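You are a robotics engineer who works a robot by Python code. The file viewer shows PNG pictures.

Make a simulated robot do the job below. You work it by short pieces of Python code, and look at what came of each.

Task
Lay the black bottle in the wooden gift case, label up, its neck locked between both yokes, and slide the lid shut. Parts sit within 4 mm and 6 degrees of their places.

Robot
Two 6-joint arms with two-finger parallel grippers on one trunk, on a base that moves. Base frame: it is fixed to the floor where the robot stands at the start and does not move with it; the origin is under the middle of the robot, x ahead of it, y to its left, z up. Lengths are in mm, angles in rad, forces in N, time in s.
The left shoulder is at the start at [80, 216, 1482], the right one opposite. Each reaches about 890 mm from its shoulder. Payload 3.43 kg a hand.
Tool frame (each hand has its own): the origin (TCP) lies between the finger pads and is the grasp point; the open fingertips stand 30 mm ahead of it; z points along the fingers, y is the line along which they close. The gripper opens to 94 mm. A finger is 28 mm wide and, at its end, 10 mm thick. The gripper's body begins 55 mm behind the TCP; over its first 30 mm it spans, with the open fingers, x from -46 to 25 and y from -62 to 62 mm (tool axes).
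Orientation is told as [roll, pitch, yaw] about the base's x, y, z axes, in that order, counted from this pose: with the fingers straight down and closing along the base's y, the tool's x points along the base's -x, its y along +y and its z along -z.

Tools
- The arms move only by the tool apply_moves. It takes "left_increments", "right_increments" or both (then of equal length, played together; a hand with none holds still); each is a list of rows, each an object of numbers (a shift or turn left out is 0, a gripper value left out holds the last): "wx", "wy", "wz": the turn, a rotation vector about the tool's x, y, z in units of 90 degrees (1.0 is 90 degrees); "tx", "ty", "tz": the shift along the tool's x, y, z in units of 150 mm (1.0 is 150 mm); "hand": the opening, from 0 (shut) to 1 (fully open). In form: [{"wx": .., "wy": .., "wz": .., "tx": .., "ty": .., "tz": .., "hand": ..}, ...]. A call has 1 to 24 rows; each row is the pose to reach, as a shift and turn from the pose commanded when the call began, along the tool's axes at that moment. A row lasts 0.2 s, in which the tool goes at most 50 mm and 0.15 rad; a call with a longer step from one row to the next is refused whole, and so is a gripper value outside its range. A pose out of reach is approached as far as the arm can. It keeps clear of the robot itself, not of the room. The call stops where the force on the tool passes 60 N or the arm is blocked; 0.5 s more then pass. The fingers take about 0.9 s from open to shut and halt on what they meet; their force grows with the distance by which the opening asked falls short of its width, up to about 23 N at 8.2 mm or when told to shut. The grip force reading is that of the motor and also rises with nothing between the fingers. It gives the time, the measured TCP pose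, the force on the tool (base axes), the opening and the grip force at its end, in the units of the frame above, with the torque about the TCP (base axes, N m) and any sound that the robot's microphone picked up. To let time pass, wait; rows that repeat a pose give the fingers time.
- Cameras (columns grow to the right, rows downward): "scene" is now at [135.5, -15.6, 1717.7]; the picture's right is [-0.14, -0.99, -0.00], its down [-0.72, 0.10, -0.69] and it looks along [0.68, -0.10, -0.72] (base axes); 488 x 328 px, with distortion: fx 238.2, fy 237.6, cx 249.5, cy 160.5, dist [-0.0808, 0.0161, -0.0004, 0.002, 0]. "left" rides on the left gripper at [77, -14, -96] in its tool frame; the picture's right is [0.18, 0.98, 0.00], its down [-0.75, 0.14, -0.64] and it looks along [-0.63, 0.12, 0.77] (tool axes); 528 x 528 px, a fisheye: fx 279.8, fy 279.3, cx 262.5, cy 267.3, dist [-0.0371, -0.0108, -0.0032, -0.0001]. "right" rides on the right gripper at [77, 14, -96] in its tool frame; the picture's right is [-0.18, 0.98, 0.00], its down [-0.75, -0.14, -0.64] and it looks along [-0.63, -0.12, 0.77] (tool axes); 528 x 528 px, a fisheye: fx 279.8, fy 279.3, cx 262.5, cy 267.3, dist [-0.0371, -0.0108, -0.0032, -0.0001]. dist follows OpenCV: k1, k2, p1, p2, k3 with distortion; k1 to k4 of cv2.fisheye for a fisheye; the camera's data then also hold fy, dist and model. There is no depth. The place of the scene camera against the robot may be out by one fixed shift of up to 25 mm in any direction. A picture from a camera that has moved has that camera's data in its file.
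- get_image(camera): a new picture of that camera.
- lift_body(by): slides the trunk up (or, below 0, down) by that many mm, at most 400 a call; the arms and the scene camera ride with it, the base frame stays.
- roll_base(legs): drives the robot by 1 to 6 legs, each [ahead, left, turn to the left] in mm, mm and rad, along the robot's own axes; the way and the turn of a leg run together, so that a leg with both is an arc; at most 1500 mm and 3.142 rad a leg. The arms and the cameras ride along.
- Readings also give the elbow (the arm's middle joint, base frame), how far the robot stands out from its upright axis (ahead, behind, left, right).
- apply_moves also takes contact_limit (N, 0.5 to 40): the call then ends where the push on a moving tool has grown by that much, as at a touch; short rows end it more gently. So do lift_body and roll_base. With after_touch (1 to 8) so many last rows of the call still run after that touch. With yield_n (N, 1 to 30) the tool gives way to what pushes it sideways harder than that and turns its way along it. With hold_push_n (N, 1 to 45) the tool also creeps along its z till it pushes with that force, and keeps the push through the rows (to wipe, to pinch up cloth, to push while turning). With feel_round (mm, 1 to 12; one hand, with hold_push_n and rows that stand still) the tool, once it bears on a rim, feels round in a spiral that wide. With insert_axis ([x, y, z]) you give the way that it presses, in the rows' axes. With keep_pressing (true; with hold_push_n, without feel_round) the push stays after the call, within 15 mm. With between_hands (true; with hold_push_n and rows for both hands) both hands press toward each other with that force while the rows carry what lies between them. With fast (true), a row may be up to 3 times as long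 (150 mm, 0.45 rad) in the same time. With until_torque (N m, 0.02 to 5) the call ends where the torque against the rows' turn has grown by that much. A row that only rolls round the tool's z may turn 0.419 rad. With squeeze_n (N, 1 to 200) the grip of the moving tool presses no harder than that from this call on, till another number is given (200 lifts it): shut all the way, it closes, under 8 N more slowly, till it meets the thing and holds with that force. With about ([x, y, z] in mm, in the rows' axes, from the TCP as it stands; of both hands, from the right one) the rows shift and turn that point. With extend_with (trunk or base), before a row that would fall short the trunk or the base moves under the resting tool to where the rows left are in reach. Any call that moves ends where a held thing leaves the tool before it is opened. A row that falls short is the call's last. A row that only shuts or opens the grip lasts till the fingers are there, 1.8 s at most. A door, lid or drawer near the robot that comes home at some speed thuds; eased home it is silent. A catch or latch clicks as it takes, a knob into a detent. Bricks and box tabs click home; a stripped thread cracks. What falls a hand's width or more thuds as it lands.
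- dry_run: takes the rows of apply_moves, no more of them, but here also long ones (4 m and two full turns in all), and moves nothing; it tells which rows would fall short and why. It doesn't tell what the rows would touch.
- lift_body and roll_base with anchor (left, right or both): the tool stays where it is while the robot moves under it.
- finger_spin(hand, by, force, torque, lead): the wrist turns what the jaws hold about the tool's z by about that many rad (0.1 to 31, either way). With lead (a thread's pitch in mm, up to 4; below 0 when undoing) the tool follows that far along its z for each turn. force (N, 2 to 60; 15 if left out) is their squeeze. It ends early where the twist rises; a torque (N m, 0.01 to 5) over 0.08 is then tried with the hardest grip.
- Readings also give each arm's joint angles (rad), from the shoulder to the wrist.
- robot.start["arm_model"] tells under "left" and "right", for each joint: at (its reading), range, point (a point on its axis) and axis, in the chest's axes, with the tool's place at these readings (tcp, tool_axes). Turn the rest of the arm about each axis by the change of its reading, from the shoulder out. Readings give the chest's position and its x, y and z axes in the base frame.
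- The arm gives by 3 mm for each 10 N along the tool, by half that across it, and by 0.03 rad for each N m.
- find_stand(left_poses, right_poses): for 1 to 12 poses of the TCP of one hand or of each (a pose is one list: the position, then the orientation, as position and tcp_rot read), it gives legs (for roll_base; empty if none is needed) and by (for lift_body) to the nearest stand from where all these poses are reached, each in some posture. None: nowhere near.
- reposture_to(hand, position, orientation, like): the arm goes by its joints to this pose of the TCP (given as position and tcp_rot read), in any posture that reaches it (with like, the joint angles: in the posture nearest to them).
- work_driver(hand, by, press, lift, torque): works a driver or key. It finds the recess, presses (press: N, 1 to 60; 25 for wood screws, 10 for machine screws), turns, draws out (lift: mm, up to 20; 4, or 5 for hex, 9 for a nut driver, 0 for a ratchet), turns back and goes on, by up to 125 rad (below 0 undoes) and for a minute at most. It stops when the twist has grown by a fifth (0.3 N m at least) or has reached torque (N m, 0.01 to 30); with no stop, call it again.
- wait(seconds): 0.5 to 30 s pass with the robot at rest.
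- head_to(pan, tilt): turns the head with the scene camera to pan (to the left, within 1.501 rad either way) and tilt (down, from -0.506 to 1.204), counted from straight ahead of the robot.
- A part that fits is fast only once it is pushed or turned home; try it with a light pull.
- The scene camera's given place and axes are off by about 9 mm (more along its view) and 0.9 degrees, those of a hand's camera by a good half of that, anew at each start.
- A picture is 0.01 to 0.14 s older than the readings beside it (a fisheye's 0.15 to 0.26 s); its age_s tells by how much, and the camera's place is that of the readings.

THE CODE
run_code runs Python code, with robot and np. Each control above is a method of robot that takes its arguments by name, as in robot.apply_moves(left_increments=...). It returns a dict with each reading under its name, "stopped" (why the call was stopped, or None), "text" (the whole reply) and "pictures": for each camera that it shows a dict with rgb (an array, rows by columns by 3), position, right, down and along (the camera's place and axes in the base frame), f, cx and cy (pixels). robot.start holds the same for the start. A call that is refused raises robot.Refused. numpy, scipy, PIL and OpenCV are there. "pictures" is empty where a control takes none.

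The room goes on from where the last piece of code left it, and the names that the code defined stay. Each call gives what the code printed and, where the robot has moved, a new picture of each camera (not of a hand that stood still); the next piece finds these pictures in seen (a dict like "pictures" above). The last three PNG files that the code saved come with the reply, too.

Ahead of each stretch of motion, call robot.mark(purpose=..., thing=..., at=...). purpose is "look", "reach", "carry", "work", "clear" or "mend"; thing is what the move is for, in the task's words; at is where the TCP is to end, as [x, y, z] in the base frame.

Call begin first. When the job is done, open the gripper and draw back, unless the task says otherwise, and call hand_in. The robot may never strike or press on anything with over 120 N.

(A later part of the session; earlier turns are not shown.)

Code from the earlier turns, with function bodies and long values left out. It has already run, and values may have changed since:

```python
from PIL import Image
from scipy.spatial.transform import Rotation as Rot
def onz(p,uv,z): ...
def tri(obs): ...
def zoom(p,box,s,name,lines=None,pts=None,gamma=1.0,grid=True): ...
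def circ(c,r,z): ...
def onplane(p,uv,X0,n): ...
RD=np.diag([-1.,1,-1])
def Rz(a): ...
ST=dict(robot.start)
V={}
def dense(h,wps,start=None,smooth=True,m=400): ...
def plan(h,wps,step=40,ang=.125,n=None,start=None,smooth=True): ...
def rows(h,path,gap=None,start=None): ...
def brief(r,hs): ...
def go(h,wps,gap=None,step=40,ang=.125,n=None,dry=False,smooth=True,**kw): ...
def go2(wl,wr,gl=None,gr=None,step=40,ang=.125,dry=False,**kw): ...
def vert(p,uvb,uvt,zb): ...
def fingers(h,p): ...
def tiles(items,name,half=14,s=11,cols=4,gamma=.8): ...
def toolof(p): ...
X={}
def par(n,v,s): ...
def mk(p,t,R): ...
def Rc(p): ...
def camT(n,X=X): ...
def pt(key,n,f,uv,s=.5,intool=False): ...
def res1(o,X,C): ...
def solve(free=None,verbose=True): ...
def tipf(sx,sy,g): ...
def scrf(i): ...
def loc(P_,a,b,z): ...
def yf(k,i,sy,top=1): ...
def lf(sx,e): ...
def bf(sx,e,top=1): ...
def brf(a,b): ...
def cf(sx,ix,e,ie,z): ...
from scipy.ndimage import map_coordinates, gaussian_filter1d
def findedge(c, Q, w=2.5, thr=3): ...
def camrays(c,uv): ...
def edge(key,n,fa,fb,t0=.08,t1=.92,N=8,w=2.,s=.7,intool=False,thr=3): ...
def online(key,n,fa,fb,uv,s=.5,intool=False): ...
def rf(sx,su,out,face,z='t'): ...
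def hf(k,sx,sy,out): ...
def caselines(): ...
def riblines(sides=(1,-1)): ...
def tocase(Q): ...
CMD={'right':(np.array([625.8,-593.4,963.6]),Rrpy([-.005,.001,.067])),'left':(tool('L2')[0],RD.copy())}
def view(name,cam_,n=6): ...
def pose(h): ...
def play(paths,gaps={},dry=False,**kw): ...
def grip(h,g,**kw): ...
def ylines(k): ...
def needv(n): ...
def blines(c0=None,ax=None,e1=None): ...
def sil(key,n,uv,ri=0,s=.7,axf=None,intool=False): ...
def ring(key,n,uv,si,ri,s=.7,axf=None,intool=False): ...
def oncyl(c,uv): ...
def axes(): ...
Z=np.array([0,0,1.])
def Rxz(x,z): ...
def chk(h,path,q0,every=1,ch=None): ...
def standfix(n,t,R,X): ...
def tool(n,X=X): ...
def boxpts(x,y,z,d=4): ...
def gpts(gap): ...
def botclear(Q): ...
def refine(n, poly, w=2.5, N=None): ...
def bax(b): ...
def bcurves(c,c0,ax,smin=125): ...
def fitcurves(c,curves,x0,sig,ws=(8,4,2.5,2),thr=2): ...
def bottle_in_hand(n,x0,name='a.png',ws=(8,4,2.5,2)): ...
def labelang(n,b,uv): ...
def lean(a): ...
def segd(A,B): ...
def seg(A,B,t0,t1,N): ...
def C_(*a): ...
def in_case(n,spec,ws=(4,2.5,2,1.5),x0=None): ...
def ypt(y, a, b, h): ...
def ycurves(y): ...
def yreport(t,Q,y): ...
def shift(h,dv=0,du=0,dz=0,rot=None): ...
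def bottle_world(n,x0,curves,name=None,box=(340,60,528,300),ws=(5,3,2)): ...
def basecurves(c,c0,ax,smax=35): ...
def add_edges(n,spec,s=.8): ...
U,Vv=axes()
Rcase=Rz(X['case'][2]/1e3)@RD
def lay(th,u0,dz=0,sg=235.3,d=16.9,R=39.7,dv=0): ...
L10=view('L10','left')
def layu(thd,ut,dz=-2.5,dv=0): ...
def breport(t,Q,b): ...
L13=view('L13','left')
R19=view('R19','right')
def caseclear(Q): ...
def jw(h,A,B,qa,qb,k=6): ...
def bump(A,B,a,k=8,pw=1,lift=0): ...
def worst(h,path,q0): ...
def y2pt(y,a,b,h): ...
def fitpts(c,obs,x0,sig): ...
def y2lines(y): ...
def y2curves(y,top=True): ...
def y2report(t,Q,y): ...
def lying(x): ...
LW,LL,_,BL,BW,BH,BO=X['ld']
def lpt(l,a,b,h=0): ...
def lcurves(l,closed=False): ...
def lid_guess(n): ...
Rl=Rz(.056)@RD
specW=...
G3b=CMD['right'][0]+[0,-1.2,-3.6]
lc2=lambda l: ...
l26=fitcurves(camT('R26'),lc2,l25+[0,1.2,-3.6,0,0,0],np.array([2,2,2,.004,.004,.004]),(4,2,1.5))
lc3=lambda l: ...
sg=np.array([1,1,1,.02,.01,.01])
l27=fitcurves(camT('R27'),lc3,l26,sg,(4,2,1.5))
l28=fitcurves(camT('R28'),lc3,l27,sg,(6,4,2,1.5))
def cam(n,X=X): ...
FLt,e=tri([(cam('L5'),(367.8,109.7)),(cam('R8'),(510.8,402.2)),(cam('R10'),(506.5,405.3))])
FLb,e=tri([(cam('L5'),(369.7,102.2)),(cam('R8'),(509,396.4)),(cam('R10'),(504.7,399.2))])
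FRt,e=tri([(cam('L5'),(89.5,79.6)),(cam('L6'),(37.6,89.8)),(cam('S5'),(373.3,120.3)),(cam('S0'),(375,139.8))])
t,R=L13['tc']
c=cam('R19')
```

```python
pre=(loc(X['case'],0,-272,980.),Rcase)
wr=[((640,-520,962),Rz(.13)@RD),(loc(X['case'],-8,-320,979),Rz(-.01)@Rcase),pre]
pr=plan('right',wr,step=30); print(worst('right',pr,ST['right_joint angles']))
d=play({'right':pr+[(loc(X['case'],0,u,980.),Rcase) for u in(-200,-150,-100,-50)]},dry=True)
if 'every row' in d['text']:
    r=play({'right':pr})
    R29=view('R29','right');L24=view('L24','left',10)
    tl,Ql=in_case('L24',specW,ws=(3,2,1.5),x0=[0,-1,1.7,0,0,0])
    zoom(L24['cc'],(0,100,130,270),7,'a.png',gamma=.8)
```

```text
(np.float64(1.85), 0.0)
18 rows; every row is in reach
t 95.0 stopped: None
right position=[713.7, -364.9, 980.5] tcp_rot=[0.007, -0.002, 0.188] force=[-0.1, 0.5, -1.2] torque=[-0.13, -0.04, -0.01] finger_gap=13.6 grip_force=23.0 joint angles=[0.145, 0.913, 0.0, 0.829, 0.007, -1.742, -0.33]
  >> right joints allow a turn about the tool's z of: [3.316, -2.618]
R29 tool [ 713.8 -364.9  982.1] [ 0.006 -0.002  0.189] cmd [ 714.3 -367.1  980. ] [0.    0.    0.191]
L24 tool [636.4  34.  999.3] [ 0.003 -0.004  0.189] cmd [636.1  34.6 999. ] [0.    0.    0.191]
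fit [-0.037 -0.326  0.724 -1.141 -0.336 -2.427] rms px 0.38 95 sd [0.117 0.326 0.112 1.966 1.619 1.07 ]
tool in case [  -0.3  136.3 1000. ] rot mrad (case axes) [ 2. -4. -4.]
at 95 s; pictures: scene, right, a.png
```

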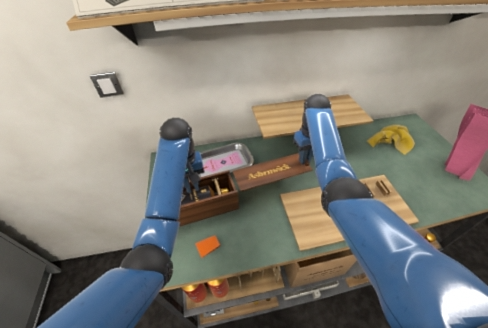

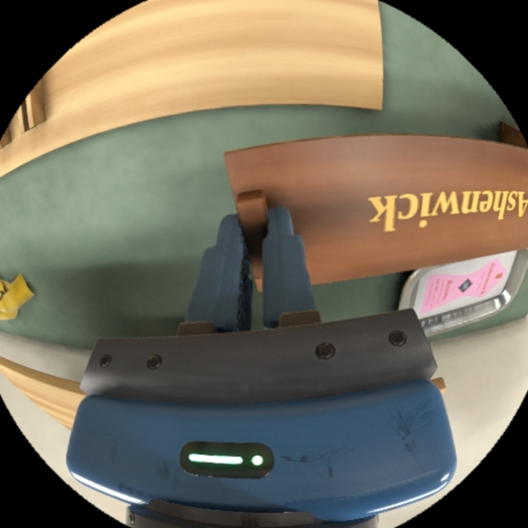

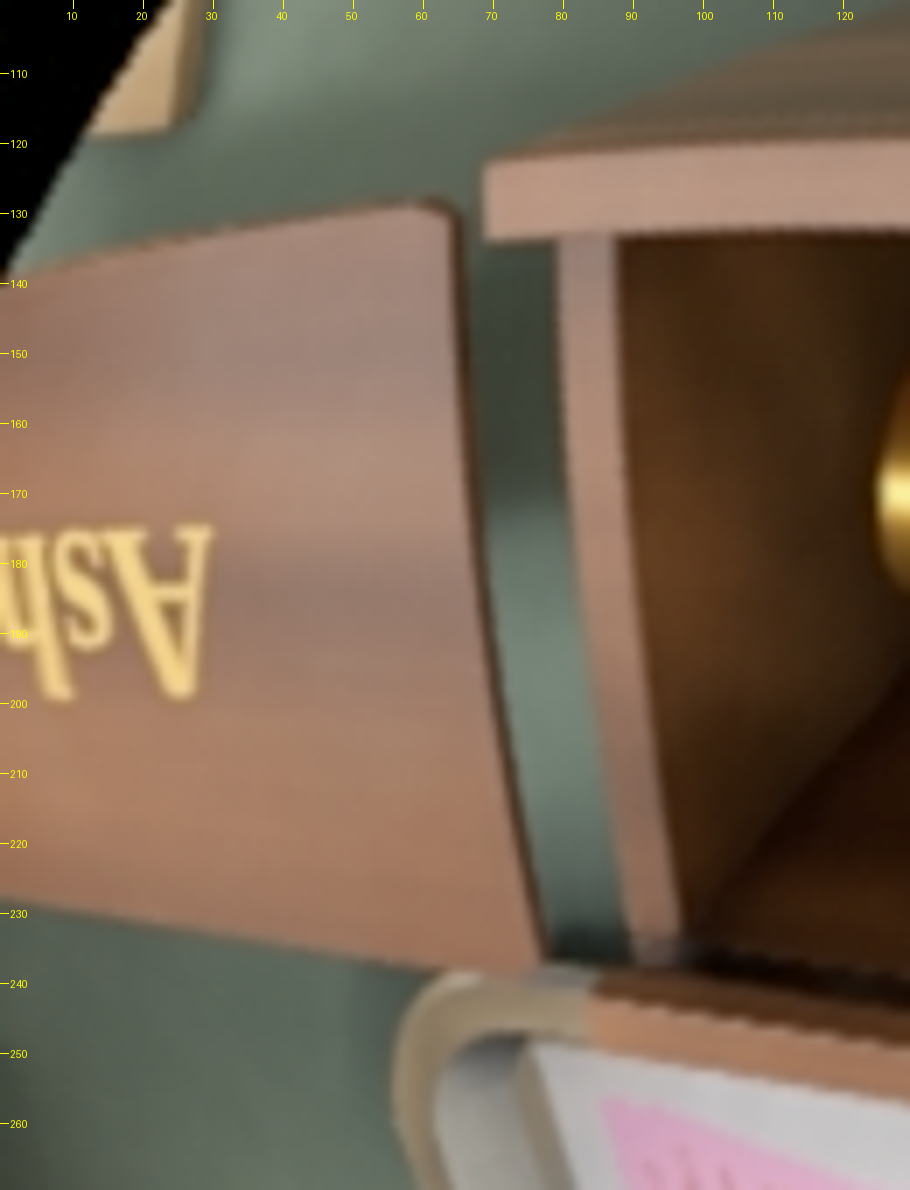

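```python
def lidw(x):  # x: v,u,z of the middle of the top front edge, rot about V,U,Z
    o=loc(X['case'],*x[:3]); Q=Rot.from_rotvec(x[3]*Vv+x[4]*U+x[5]*Z).as_matrix()
    return lambda a,b,h=0:o+Q@(a*Vv+b*U+h*Z)
c=L24['cc']
def prof(n,uv0,uv1,N=25):
    im=V[n]['rgb'].astype(float).mean(2); s=np.linspace(0,1,N); p=np.array(uv0)+s[:,None]*(np.array(uv1)-np.array(uv0))
    return map_coordinates(im,[p[:,1],p[:,0]],order=1).round()
print(prof('L24',(60,160),(92,160),33)); print(prof('L24',(64,200),(96,200),33)); print(prof('L24',(45,124),(45,136),13)); print(prof('L24',(40,228),(40,240),13))
# lid-frame places of letter features, from the views in which the lid lay level
tiles([('R24',(505.3,169),'foot'),('R24',(494.3,191.3),'apex'),('R24',(473.5,192.5),'h'),('R8',(396,73),'foot'),('L24',(29.8,174.8),'foot'),('L24',(25.3,199.3),'apex'),('L24',(8.5,199.5),'h'),('R29',(498.5,218.5),'h')],'a.png')
near=refine('L24',[(10,136.3),(25,133),(40,130.3),(55,128.6)],2,8); far=refine('L24',[(8,229.3),(25,232.3),(45,235.5),(55,237.3)],2,8); front=refine('L24',[(63.5,140),(64.5,160),(66.5,180),(69.5,200),(73.5,222)],1,10)
for z in(944,946,948,950,952):
    a=tocase(onz(c,near,z)); b=tocase(onz(c,far,z)); f=tocase(onz(c,front,z))
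    print(z,'near',a[:,0].round(1)[[0,3,-1]],'far',b[:,0].round(1)[[0,3,-1]],'w %.1f mid %.1f'%(b[:,0].mean()-a[:,0].mean(),(b[:,0].mean()+a[:,0].mean())/2),'front',f[:,1].round(1)[[0,4,-1]])
t,R=tool('R29'); l29=fitcurves(camT('R29'),lc3,l28,sg,(3,2,1.5))
for l in(l26,l27,l28,l29): print(tocase(t+R@lpt(l,0,0)).round(1),tocase(t+R@lpt(l,0,LL)).round(1))
```

```text
[125. 125. 125. 125. 120.  85.  46.  38.  42.  42.  41.  41.  41.  42.  43.  43.  43.  43.  43.  44.  72. 118. 127. 125. 125. 125. 125. 120.  87.
  50.  37.  37.  37.]
[111. 111. 110. 110. 110. 101.  60.  44.  80. 101. 103. 103. 104. 105. 104. 104. 104. 103. 103. 102. 100.  98.  98.  99. 100. 100. 100.  95.  71.
  44.  36.  36.  35.]
[ 76.  75.  75.  75.  75.  74.  77. 102. 122. 122. 121. 120. 120.]
[107. 105. 104. 103. 103. 102.  95.  83.  76.  76.  75.  75.  74.]
944 near [-44.8 -44.7 -44.6] far [51.4 51.3 51.6] w 96.2 mid 3.3 front [-13.9 -14.  -14.5]
946 near [-45.3 -45.1 -45. ] far [49.7 49.6 49.9] w 95.0 mid 2.2 front [-12.2 -12.4 -12.8]
948 near [-45.8 -45.6 -45.5] far [48.  47.9 48.2] w 93.8 mid 1.1 front [-10.5 -10.7 -11.1]
950 near [-46.3 -46.1 -46. ] far [46.3 46.3 46.5] w 92.5 mid 0.1 front [-8.9 -9.  -9.4]
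952 near [-46.7 -46.6 -46.5] far [44.6 44.6 44.8] w 91.3 mid -1.0 front [-7.2 -7.3 -7.7]
fit [ 0.628 -8.951 30.851  0.018 -0.002  0.006] rms px 0.59 37 sd [0.42  0.175 0.778 0.007 0.007 0.004]
[  -0.1 -278.   949.9] [  2.4  -9.3 948. ]
[  -0.  -278.7  949.9] [  1.8 -10.  948. ]
[  -1.  -278.1  951.8] [ -0.8  -9.4 950.1]
[  -0.6 -278.5  951.2] [  1.7  -9.8 948.1]
at 95 s; pictures: a.png
```

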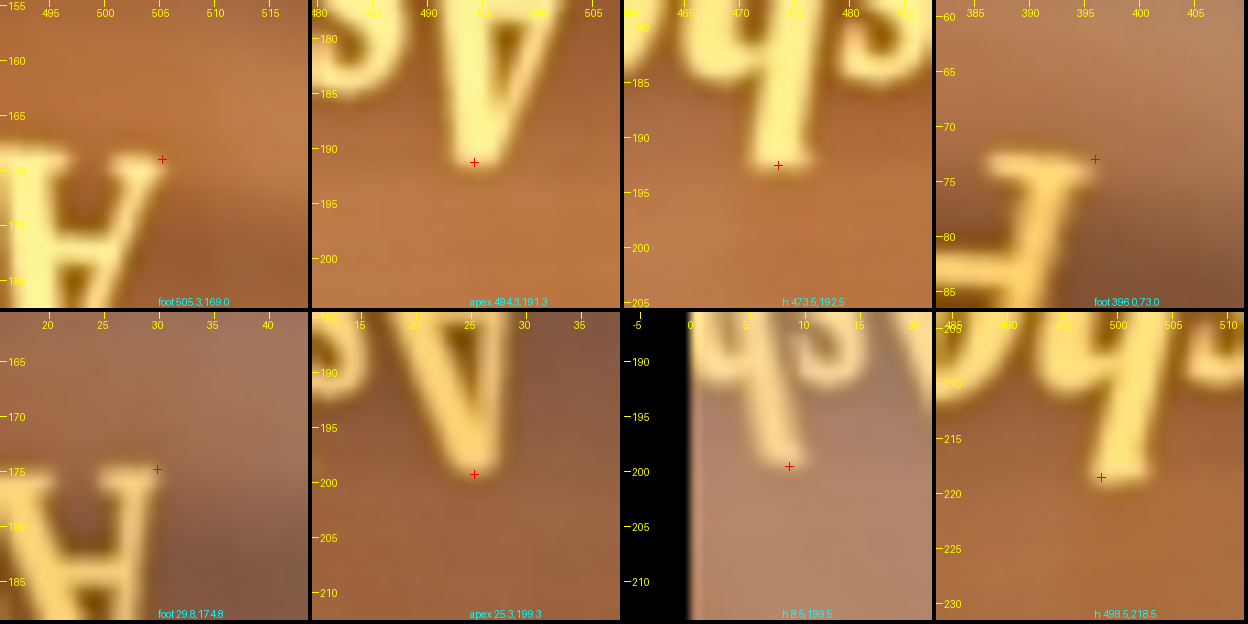

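```python
robot.mark(purpose='work',thing='lid',at=loc(X['case'],0,9,979).round().tolist())
pth=[shift('right',-.3,du,-1.6) for du in(1.5,3,5,7,9,11,13,15,17,19,21)]
r=play({'right':pth},contact_limit=3)
R30=view('R30','right');L25=view('L25','left',10)
zoom(L25,(0,100,130,270),7,'a.png',gamma=.8)
```

```text
t 97.7 stopped: None
right position=[709.5, -346.9, 981.0] tcp_rot=[0.005, -0.002, 0.188] force=[-0.6, 0.3, -0.8] torque=[-0.08, -0.02, -0.01] finger_gap=13.6 grip_force=22.9 joint angles=[0.115, 0.885, 0.0, 0.881, 0.005, -1.766, -0.3]
  >> right joints allow a turn about the tool's z of: [3.316, -2.618]
R30 tool [ 709.5 -346.4  981.2] [ 0.006 -0.002  0.188] cmd [ 710.  -346.5  978.4] [0.    0.    0.191]
L25 tool [636.3  34.3 999.3] [ 0.003 -0.004  0.189] cmd [636.1  34.6 999. ] [0.    0.    0.191]
at 98 s; pictures: scene, right, a.png
```

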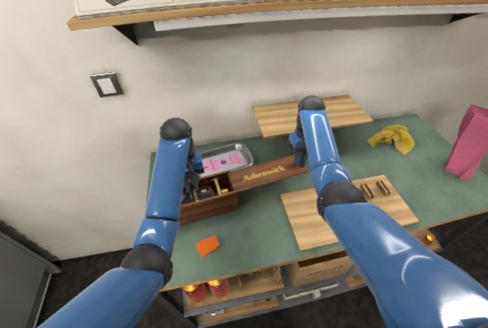

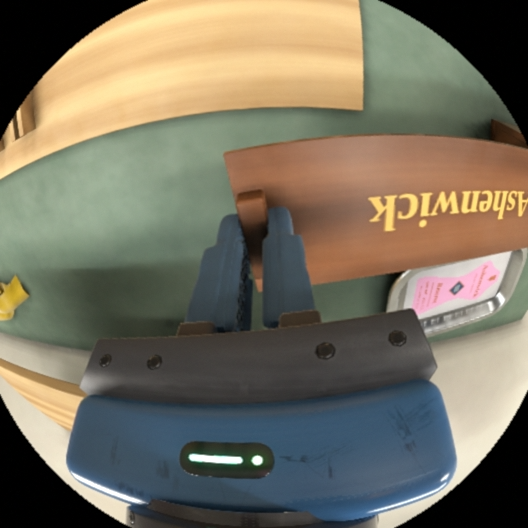

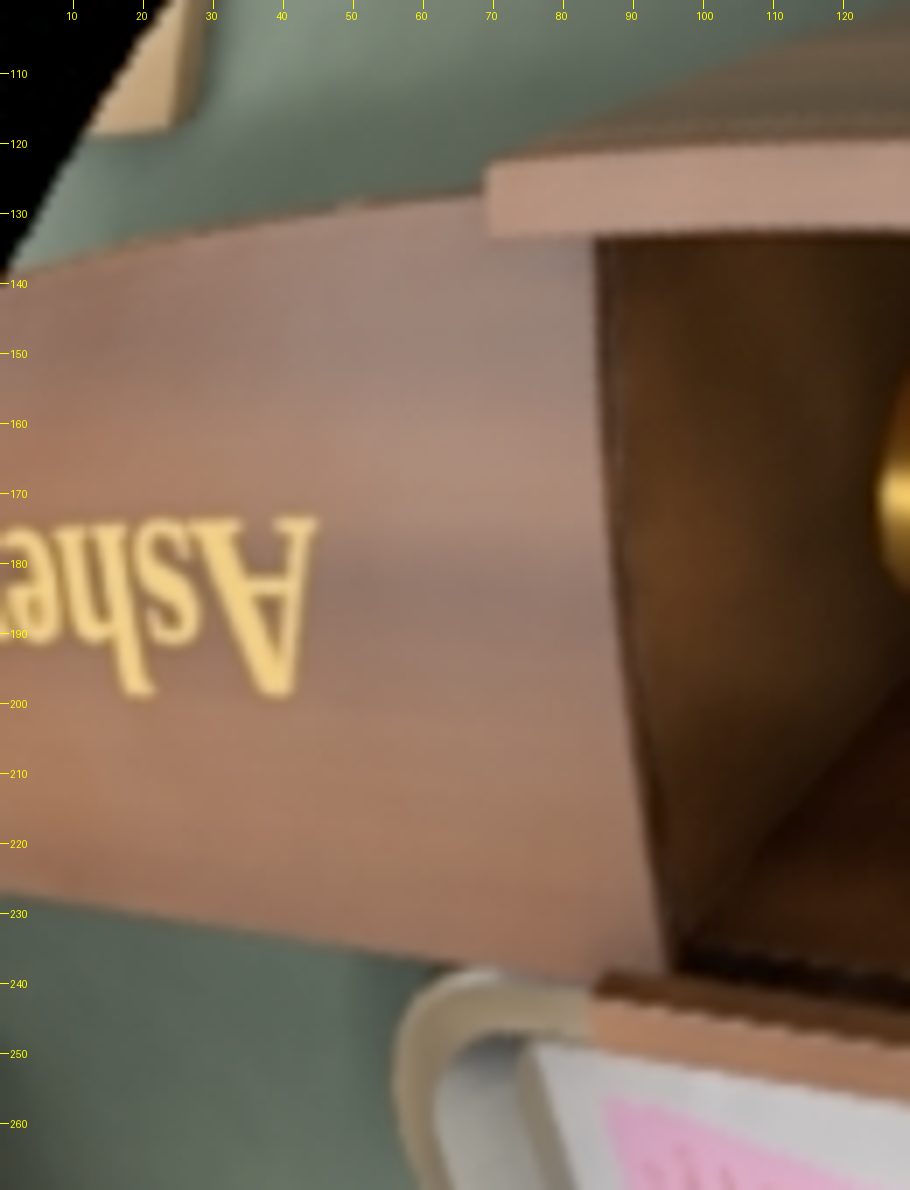

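```python
awayL=(loc(X['case'],-25,262,1025),lean(.3)@Rcase)
N=24
pr=[shift('right',0,du,-1.0*min(1,du/50)) for du in np.linspace(0,150,N+1)[1:]]
pl=plan('left',[awayL],n=N); print(worst('left',pl,ST['left_joint angles']))
d=play({'left':pl,'right':pr},dry=True)
if 'every row' in d['text']:
    r=play({'left':pl,'right':pr},contact_limit=7)
    R31=view('R31','right');L26=view('L26','left')
    zoom(cam('R31'),(300,100,528,300),5,'a.png',gamma=.8,lines=caselines()[:1])
```

```text
(np.float64(2.007), 3.9)
24 rows; left hand would fall short: row 7, 8 (row 7: joint 5 at its end (1 is at the shoulder); short by 7.0 mm and 0.0 rad; another posture of the arm reaches the last pose; with extend_with the robot looks for a place from which the rows are in reach)
at 98 s; pictures: scene
```

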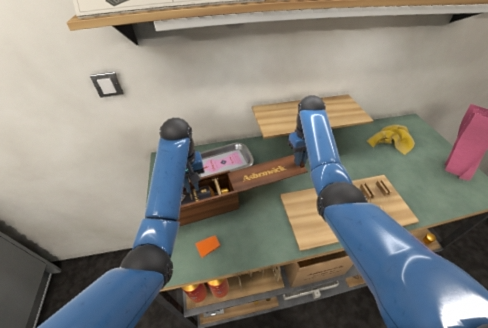

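```python
awayL=(loc(X['case'],-10,262,1025),lean(.42)@Rcase)
pl=plan('left',[awayL],n=N); print(worst('left',pl,ST['left_joint angles']))
d=play({'left':pl,'right':pr},dry=True)
if 'every row' in d['text']:
    r=play({'left':pl,'right':pr},contact_limit=7)
    R31=view('R31','right');L26=view('L26','left')
    zoom(cam('R31'),(300,100,528,300),5,'a.png',gamma=.8,lines=caselines()[:1])
```

```text
(np.float64(2.007), 0.7)
24 rows; every row is in reach
t 104.1 stopped: None
left position=[603.9, 157.3, 1025.4] tcp_rot=[-0.088, -0.416, 0.205] force=[0.3, 0.2, 1.2] torque=[-0.01, -0.01, 0.0] finger_gap=13.9 grip_force=0.1 joint angles=[0.007, 0.36, 0.0, 1.913, 0.007, -1.848, 0.183]
right position=[680.4, -198.1, 980.1] tcp_rot=[0.005, -0.002, 0.188] force=[-0.4, 0.8, -0.5] torque=[-0.11, -0.01, 0.01] finger_gap=13.7 grip_force=22.8 joint angles=[-0.127, 0.777, 0.0, 1.087, 0.005, -1.862, -0.056]
  >> left joints allow a turn about the tool's z of: [3.142, -2.793]
  >> right joints allow a turn about the tool's z of: [2.967, -2.793]
R31 tool [ 680.1 -198.6  980.5] [ 0.005 -0.002  0.188] cmd [ 681.5 -199.2  977.4] [0.    0.    0.191]
L26 tool [ 604.2  157.5 1025.5] [-0.088 -0.416  0.206] cmd [ 603.1  155.3 1025. ] [-0.085 -0.412  0.209]
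at 104 s; pictures: scene, right, left, a.png
```

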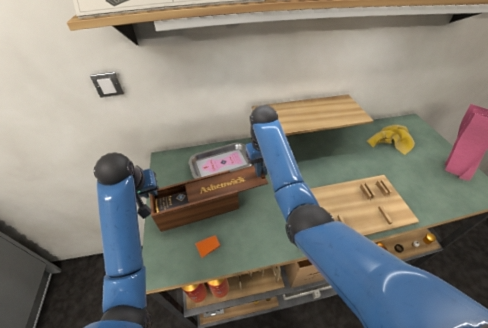

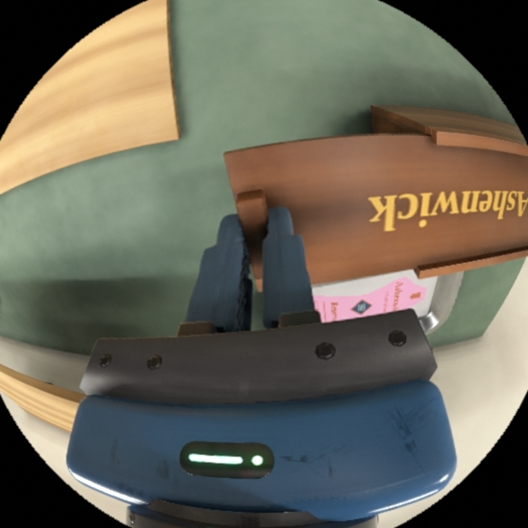

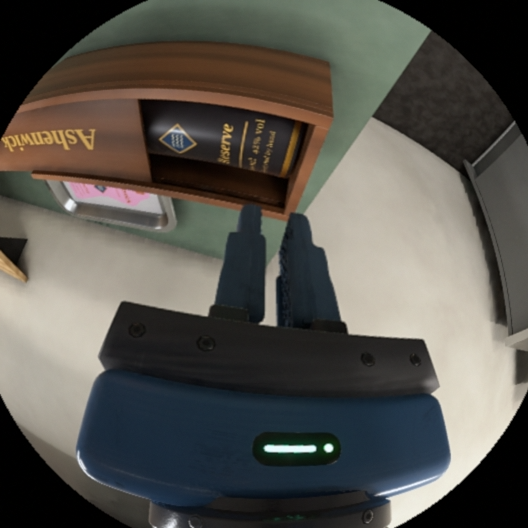

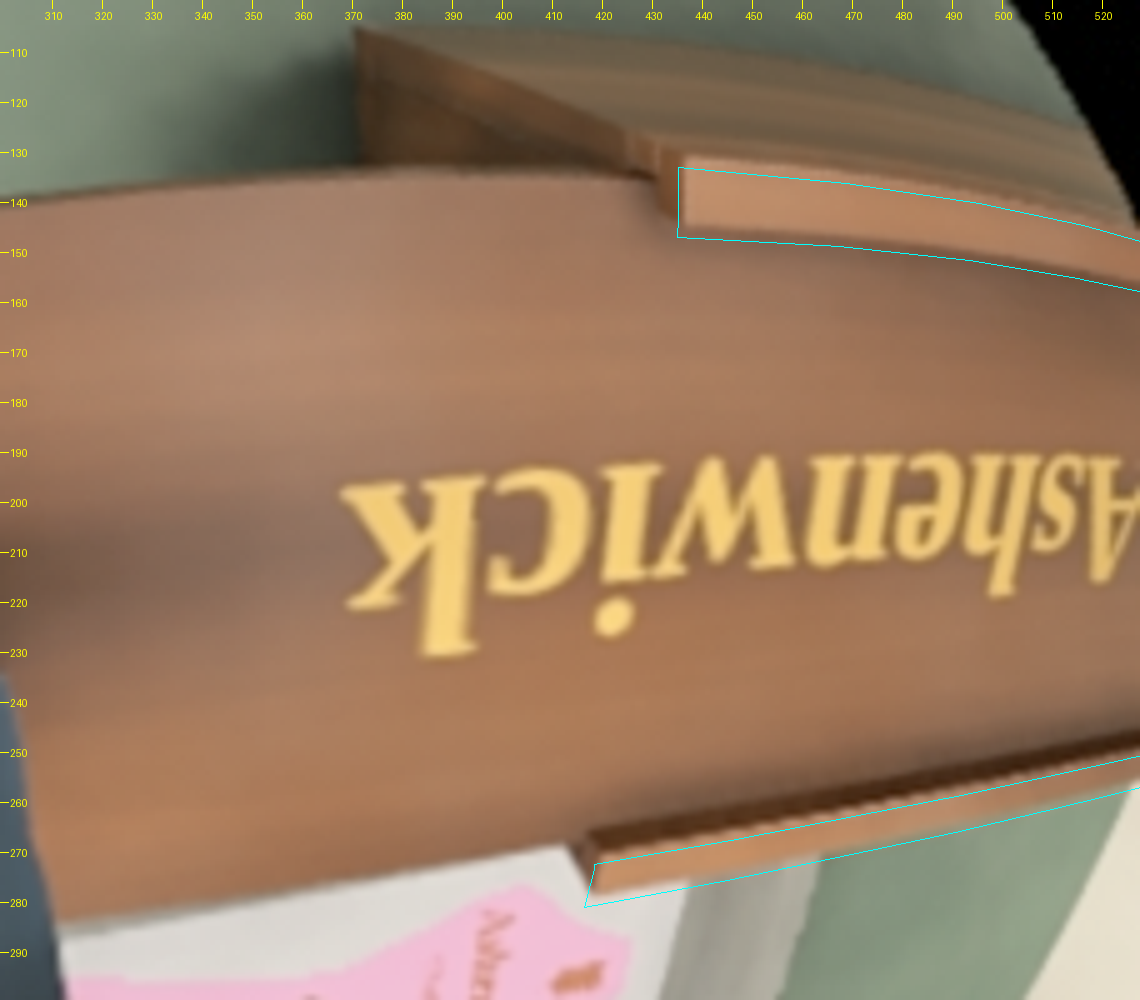

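```python
spec26=[('no',.25,.98,12),('ni',.3,.97,10),('fo',.1,.8,8),('fi',.6,.85,5),('li',.1,.9,6),('lo',.1,.85,6),('nb',.3,.95,8)]
in_case('L26',spec26); c=L26['cc']
print('diamond',tocase(onz(c,(177.5,140),939.4)).round(1),'lid front',tocase(onz(c,(144.5,140),947.5)).round(1))
zoom(c,(120,70,350,230),5,'b.png',gamma=.7,lines=blines(*lying([1,267.4,899.8,0]))[:1])
pr=[shift('right',0,du,-.4*min(1,du/40)) for du in list(np.linspace(0,102,17)[1:])+[105,107.5,110,112,114,116]]
r=play({'right':pr},contact_limit=4)
R32=view('R32','right');L27=view('L27','left')
zoom(R32,(150,100,400,330),5,'a.png',gamma=.8); zoom(L27,(120,70,350,230),5,'c.png',gamma=.7)
```

```text
fit [-0.061 -1.704  0.894  2.326  0.01  -1.21 ] rms px 0.28 61 sd [0.23  0.298 0.373 2.82  1.572 1.801]
tool in case [  -8.9  262.3 1026.4] rot mrad (case axes) [ -82. -417.   -5.]
diamond [  2.  182.9 939.4] lid front [ -1.6 160.3 947.5]
t 105.2 stopped: stopped in row 2 (right hand): the force on the tool changed by as much as was asked; the commanded pose now lies on the row's line, as far along as the tool got
right position=[681.7, -194.9, 981.6] tcp_rot=[0.007, -0.001, 0.187] force=[-0.3, 0.0, -2.0] torque=[-0.17, -0.04, -0.02] finger_gap=13.7 grip_force=22.9 joint angles=[-0.138, 0.777, 0.0, 1.087, 0.007, -1.862, -0.047]
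  >> right joints allow a turn about the tool's z of: [2.967, -2.967]
  >> stopped in row 2 (right hand): the force on the tool changed by as much as was asked; the commanded pose now lies on the row's line, as far along as the tool got
R32 tool [ 681.1 -194.3  980.7] [ 0.007 -0.002  0.189] cmd [ 681.7 -194.9  981.6] [ 0.007 -0.001  0.187]
L27 tool [ 604.4  157.1 1025.5] [-0.088 -0.416  0.206] cmd [ 603.1  155.3 1025. ] [-0.085 -0.412  0.209]
at 105 s; pictures: scene, right, b.png, a.png, c.png
```

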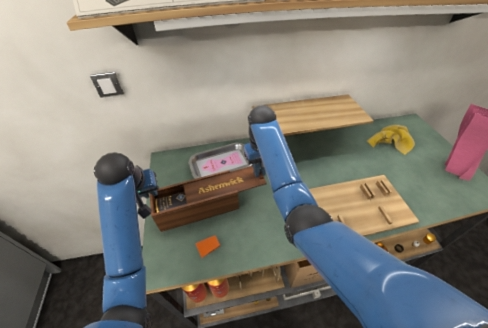

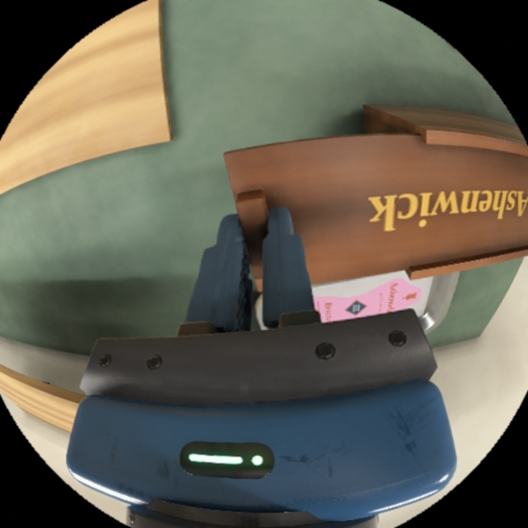

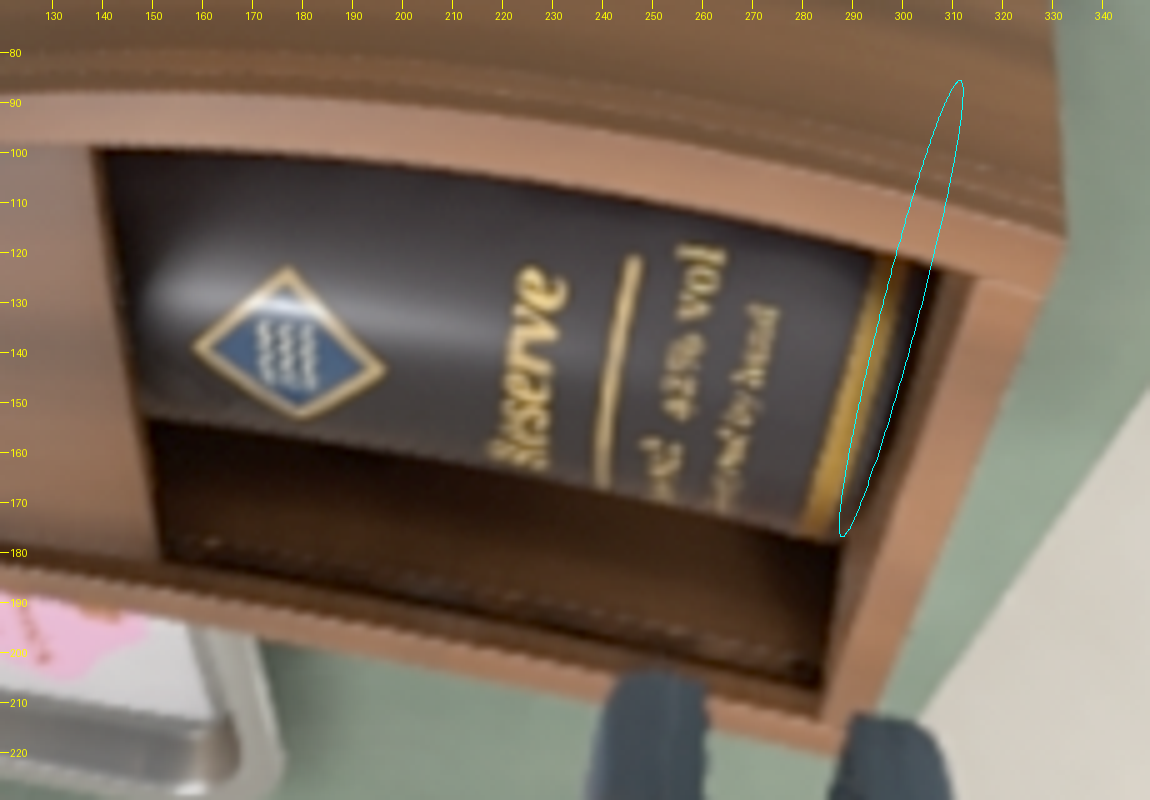

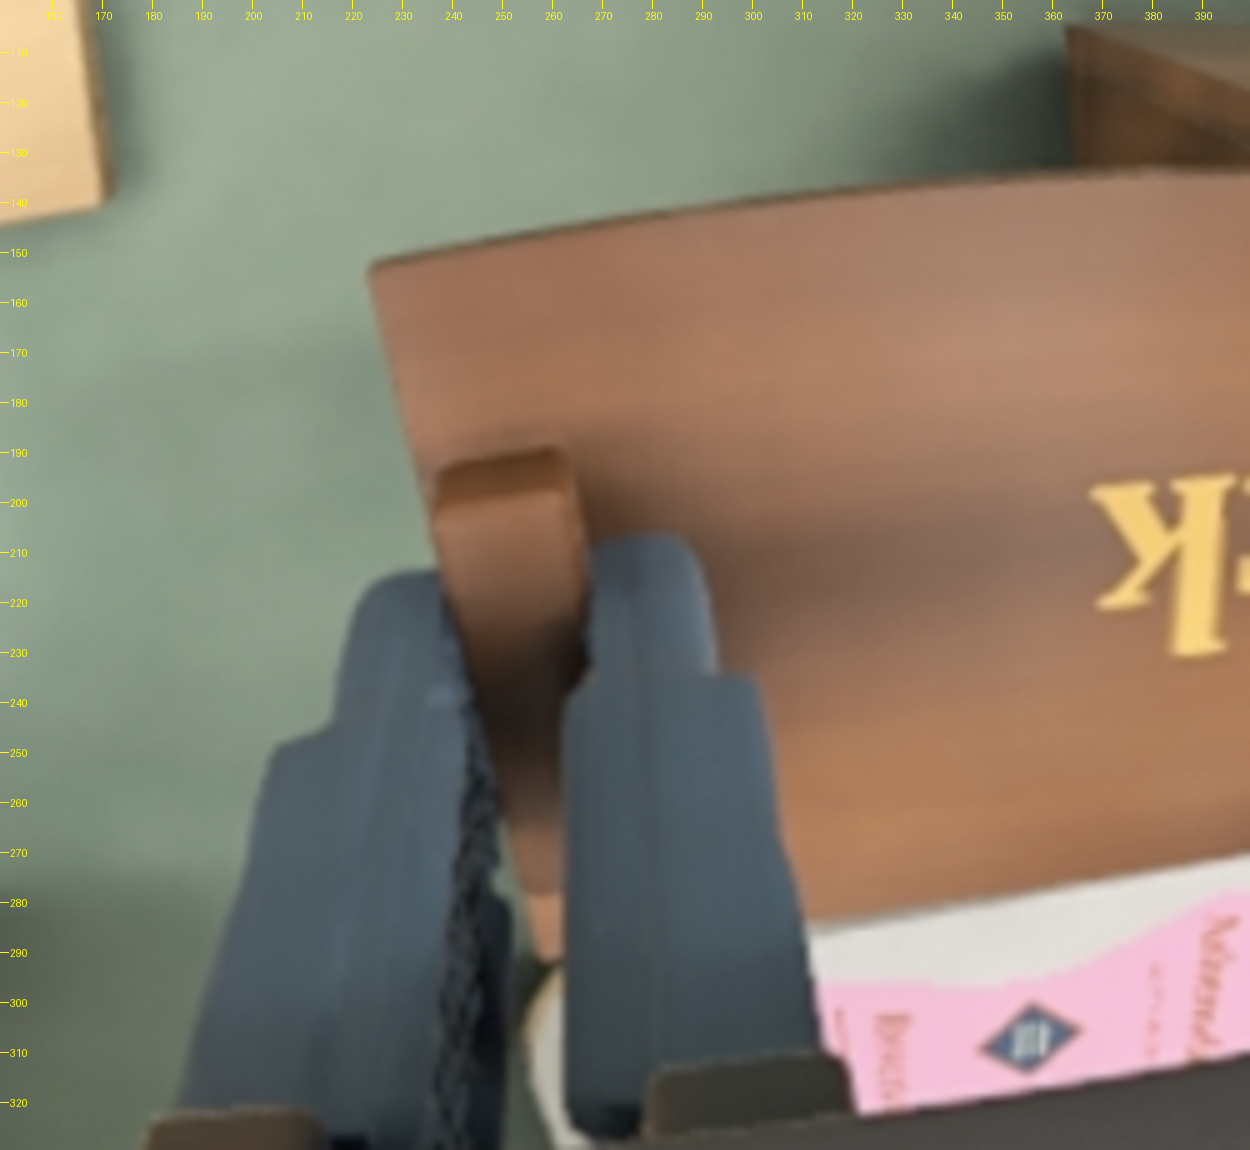

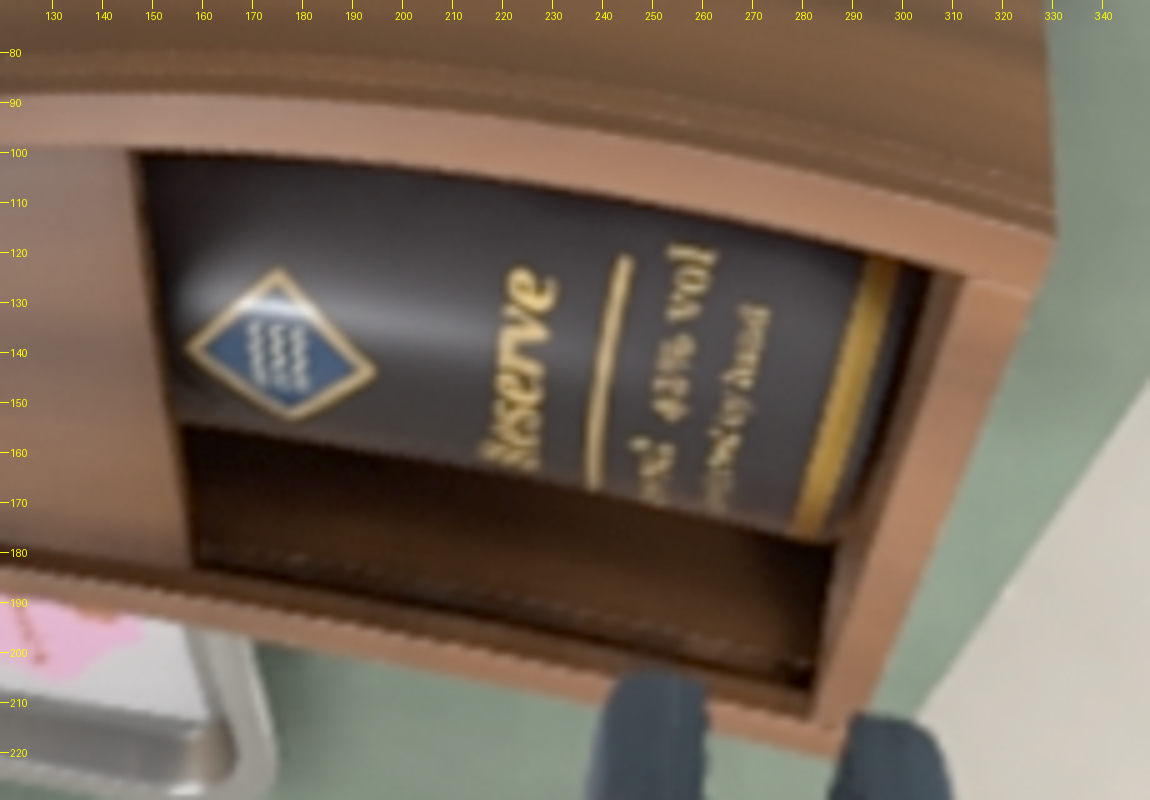

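```python
spec32=[('no',.02,.45,8),('ni',.02,.45,8),('fo',.15,.55,6),('fi',.02,.55,8),('ne',.25,.75,3),('nb',.03,.7,8)]
for n in('R31','R32'):
    t,Q=in_case(n,spec32)
    for l in(l27,l29): print(tocase(t+Q@lpt(l,0,0)).round(1),tocase(t+Q@lpt(l,0,100)).round(1),tocase(t+Q@lpt(l,0,LL)).round(1))
in_case('L27',spec26); c=L27['cc']; print('lid front',tocase(onz(c,(151.5,140),948)).round(1))
```

```text
fit [ 1.717 -0.968  0.875  0.204  3.155  2.895] rms px 0.30 35 sd [0.366 0.41  0.535 2.737 3.063 2.811]
tool in case [  -0.1 -101.4  981.4] rot mrad (case axes) [ 6.  1. -0.]
[  -0.2 -110.4  949.1] [  0.3 -10.4 948.4] [  1.  158.3 947.2]
[  -0.7 -110.1  950.4] [ -0.1 -10.2 949.3] [  0.9 158.5 947.4]
fit [-0.074  1.636  0.521  0.657  2.601  4.506] rms px 0.32 40 sd [0.341 0.363 0.527 2.752 2.68  2.668]
tool in case [  0.5 -94.5 981.2] rot mrad (case axes) [8. 1. 2.]
[   0.4 -103.4  949. ] [  0.7  -3.4 948.5] [  1.1 165.3 947.5]
[  -0.1 -103.2  950.3] [  0.3  -3.2 949.3] [  1.  165.5 947.7]
fit [-0.477 -0.084  0.411  1.543 -0.127 -1.143] rms px 0.22 61 sd [0.227 0.267 0.366 2.414 1.524 1.729]
tool in case [  -8.8  263.5 1025.9] rot mrad (case axes) [ -82. -416.   -5.]
lid front [ -3.1 167.9 948. ]
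at 105 s; pictures: none, as the robot has not moved
```

```python
CMD['right']=(CMD['right'][0],Rcase)
pr=[shift('right',-.3,du,-1.4) for du in [2]+list(np.linspace(2,94,17)[1:])+[97,99.5,102,104,106,108]]
r=play({'right':pr},contact_limit=6)
R33=view('R33','right');L28=view('L28','left')
zoom(R33,(150,100,400,330),5,'a.png',gamma=.8); zoom(L28,(120,70,350,230),5,'c.png',gamma=.7)
```

```text
t 110.7 stopped: None
right position=[661.2, -90.7, 978.6] tcp_rot=[0.004, -0.003, 0.186] force=[1.3, -3.0, -0.8] torque=[-0.11, -0.02, 0.0] finger_gap=13.6 grip_force=22.9 joint angles=[-0.316, 0.787, 0.0, 1.066, 0.003, -1.85, 0.131]
  >> right joints allow a turn about the tool's z of: [2.793, -3.142]
R33 tool [661.  -90.6 979.2] [ 0.004 -0.003  0.187] cmd [660.9 -88.9 980.2] [0.    0.    0.191]
L28 tool [ 605.   155.1 1025. ] [-0.086 -0.415  0.205] cmd [ 603.1  155.3 1025. ] [-0.085 -0.412  0.209]
at 111 s; pictures: scene, right, a.png, c.png
```

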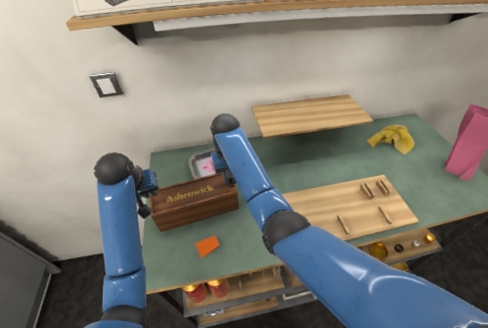

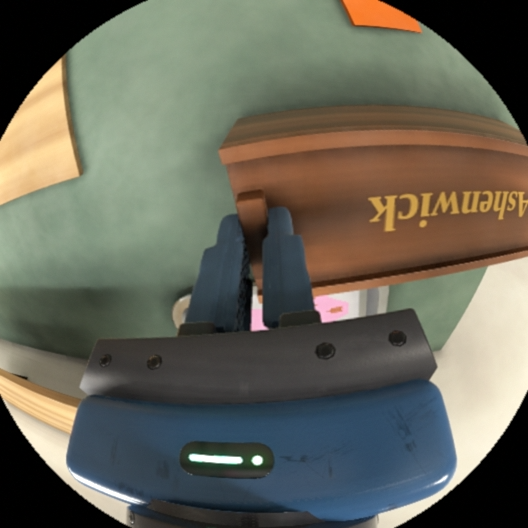

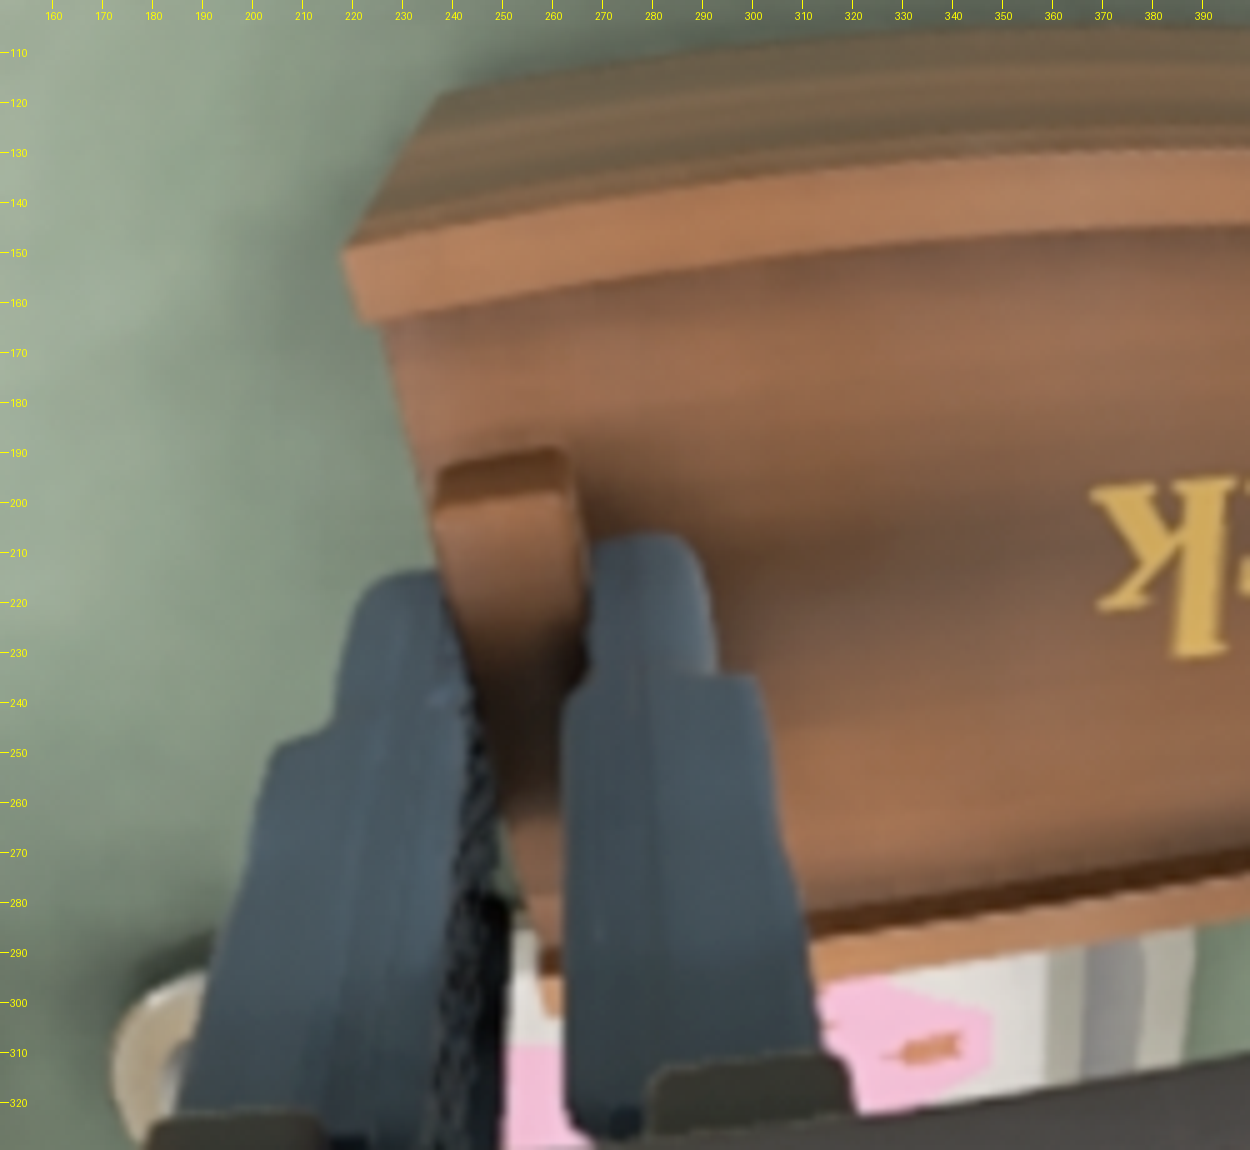

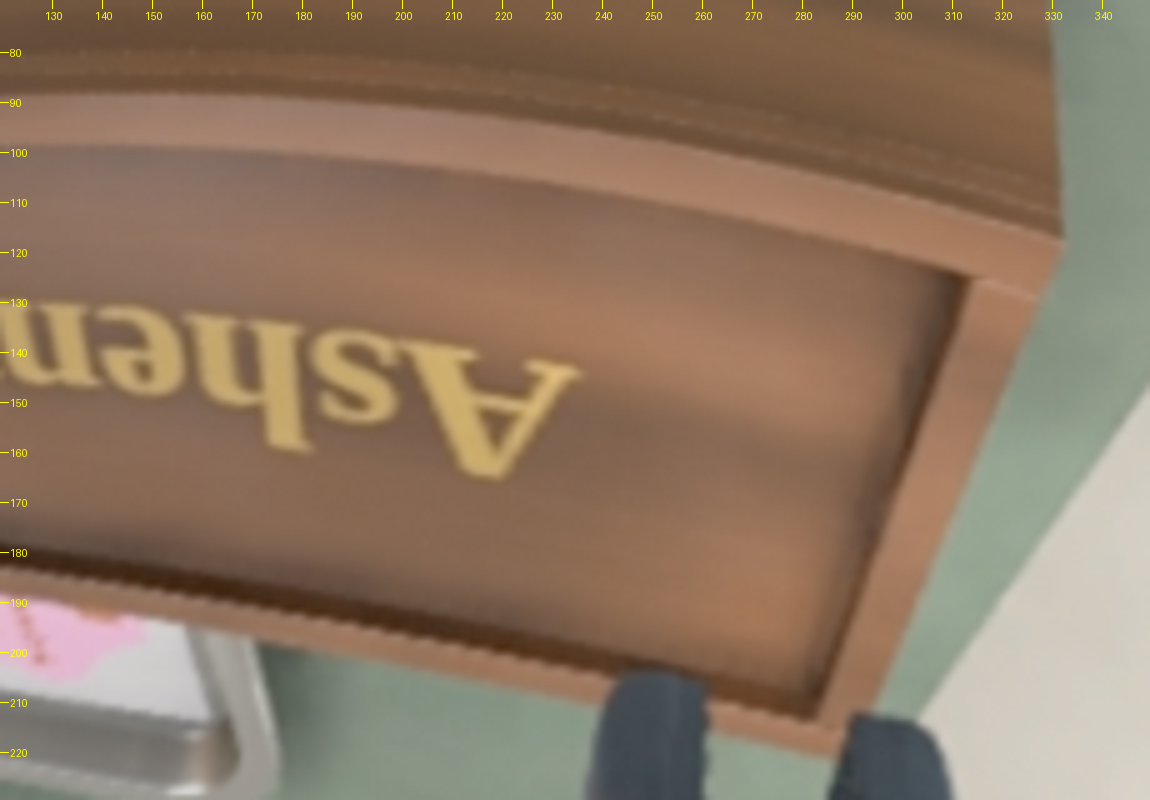

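```python
endR=(loc(X['case'],-45,-50,1050),lean(.3)@Rcase); endL=(loc(X['case'],-40,275,1060),lean(.55)@Rcase)
wr=[shift('right',0,0,28),endR]; wl=[endL]
d=go2(wl,wr,dry=True,step=25)
if 'every row' in d['text']:
    robot.mark(purpose='clear',thing='lid',at=endR[0].round().tolist())
    r=grip('right',34)
    n=max(len(plan('left',wl,25)),len(plan('right',wr,25)))
    r=go2(wl,wr,gl=94,gr=[34]+[94]*(n-1),step=25)
    R34=view('R34','right');L29=view('L29','left');S6=view('S6','scene')
    zoom(cam('R34'),(260,80,528,260),5,'a.png',gamma=.8,lines=caselines()[:1]); zoom(L29,(30,40,340,220),4,'b.png',gamma=.8)
    Image.fromarray(S6['rgb']).crop((120,80,488,300)).resize((1472,880),Image.BICUBIC).save('c.png')
```

```text
6 rows; every row is in reach
t 111.7 stopped: None
right position=[660.5, -89.7, 978.9] tcp_rot=[0.002, -0.001, 0.195] force=[-0.5, 0.4, 0.7] torque=[0.03, -0.01, 0.01] finger_gap=34.1 grip_force=0.1 joint angles=[-0.318, 0.789, 0.0, 1.061, 0.005, -1.847, 0.126]
  >> right joints allow a turn about the tool's z of: [2.793, -3.142]
t 113.4 stopped: None
left position=[571.9, 164.0, 1060.1] tcp_rot=[-0.119, -0.537, 0.22] force=[0.3, 0.5, -0.4] torque=[0.02, -0.01, -0.02] finger_gap=93.7 grip_force=0.0 joint angles=[0.026, 0.278, 0.0, 2.133, 0.023, -1.861, 0.171]
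right position=[625.4, -157.6, 1049.5] tcp_rot=[-0.048, -0.296, 0.196] force=[1.4, -0.6, 0.2] torque=[-0.01, 0.02, 0.0] finger_gap=94.1 grip_force=0.1 joint angles=[-0.241, 0.548, 0.0, 1.712, -0.066, -1.965, 0.017]
  >> left joints allow a turn about the tool's z of: [3.142, -2.793]
  >> right joints allow a turn about the tool's z of: [2.967, -2.967]
R34 tool [ 625.2 -157.  1049.9] [-0.048 -0.296  0.197] cmd [ 627.9 -157.7 1050. ] [-0.059 -0.294  0.2  ]
L29 tool [ 571.9  164.1 1060.6] [-0.12  -0.538  0.22 ] cmd [ 571.1  162.4 1060. ] [-0.116 -0.539  0.223]
at 113 s; pictures: scene, right, left, a.png, b.png, c.png
```

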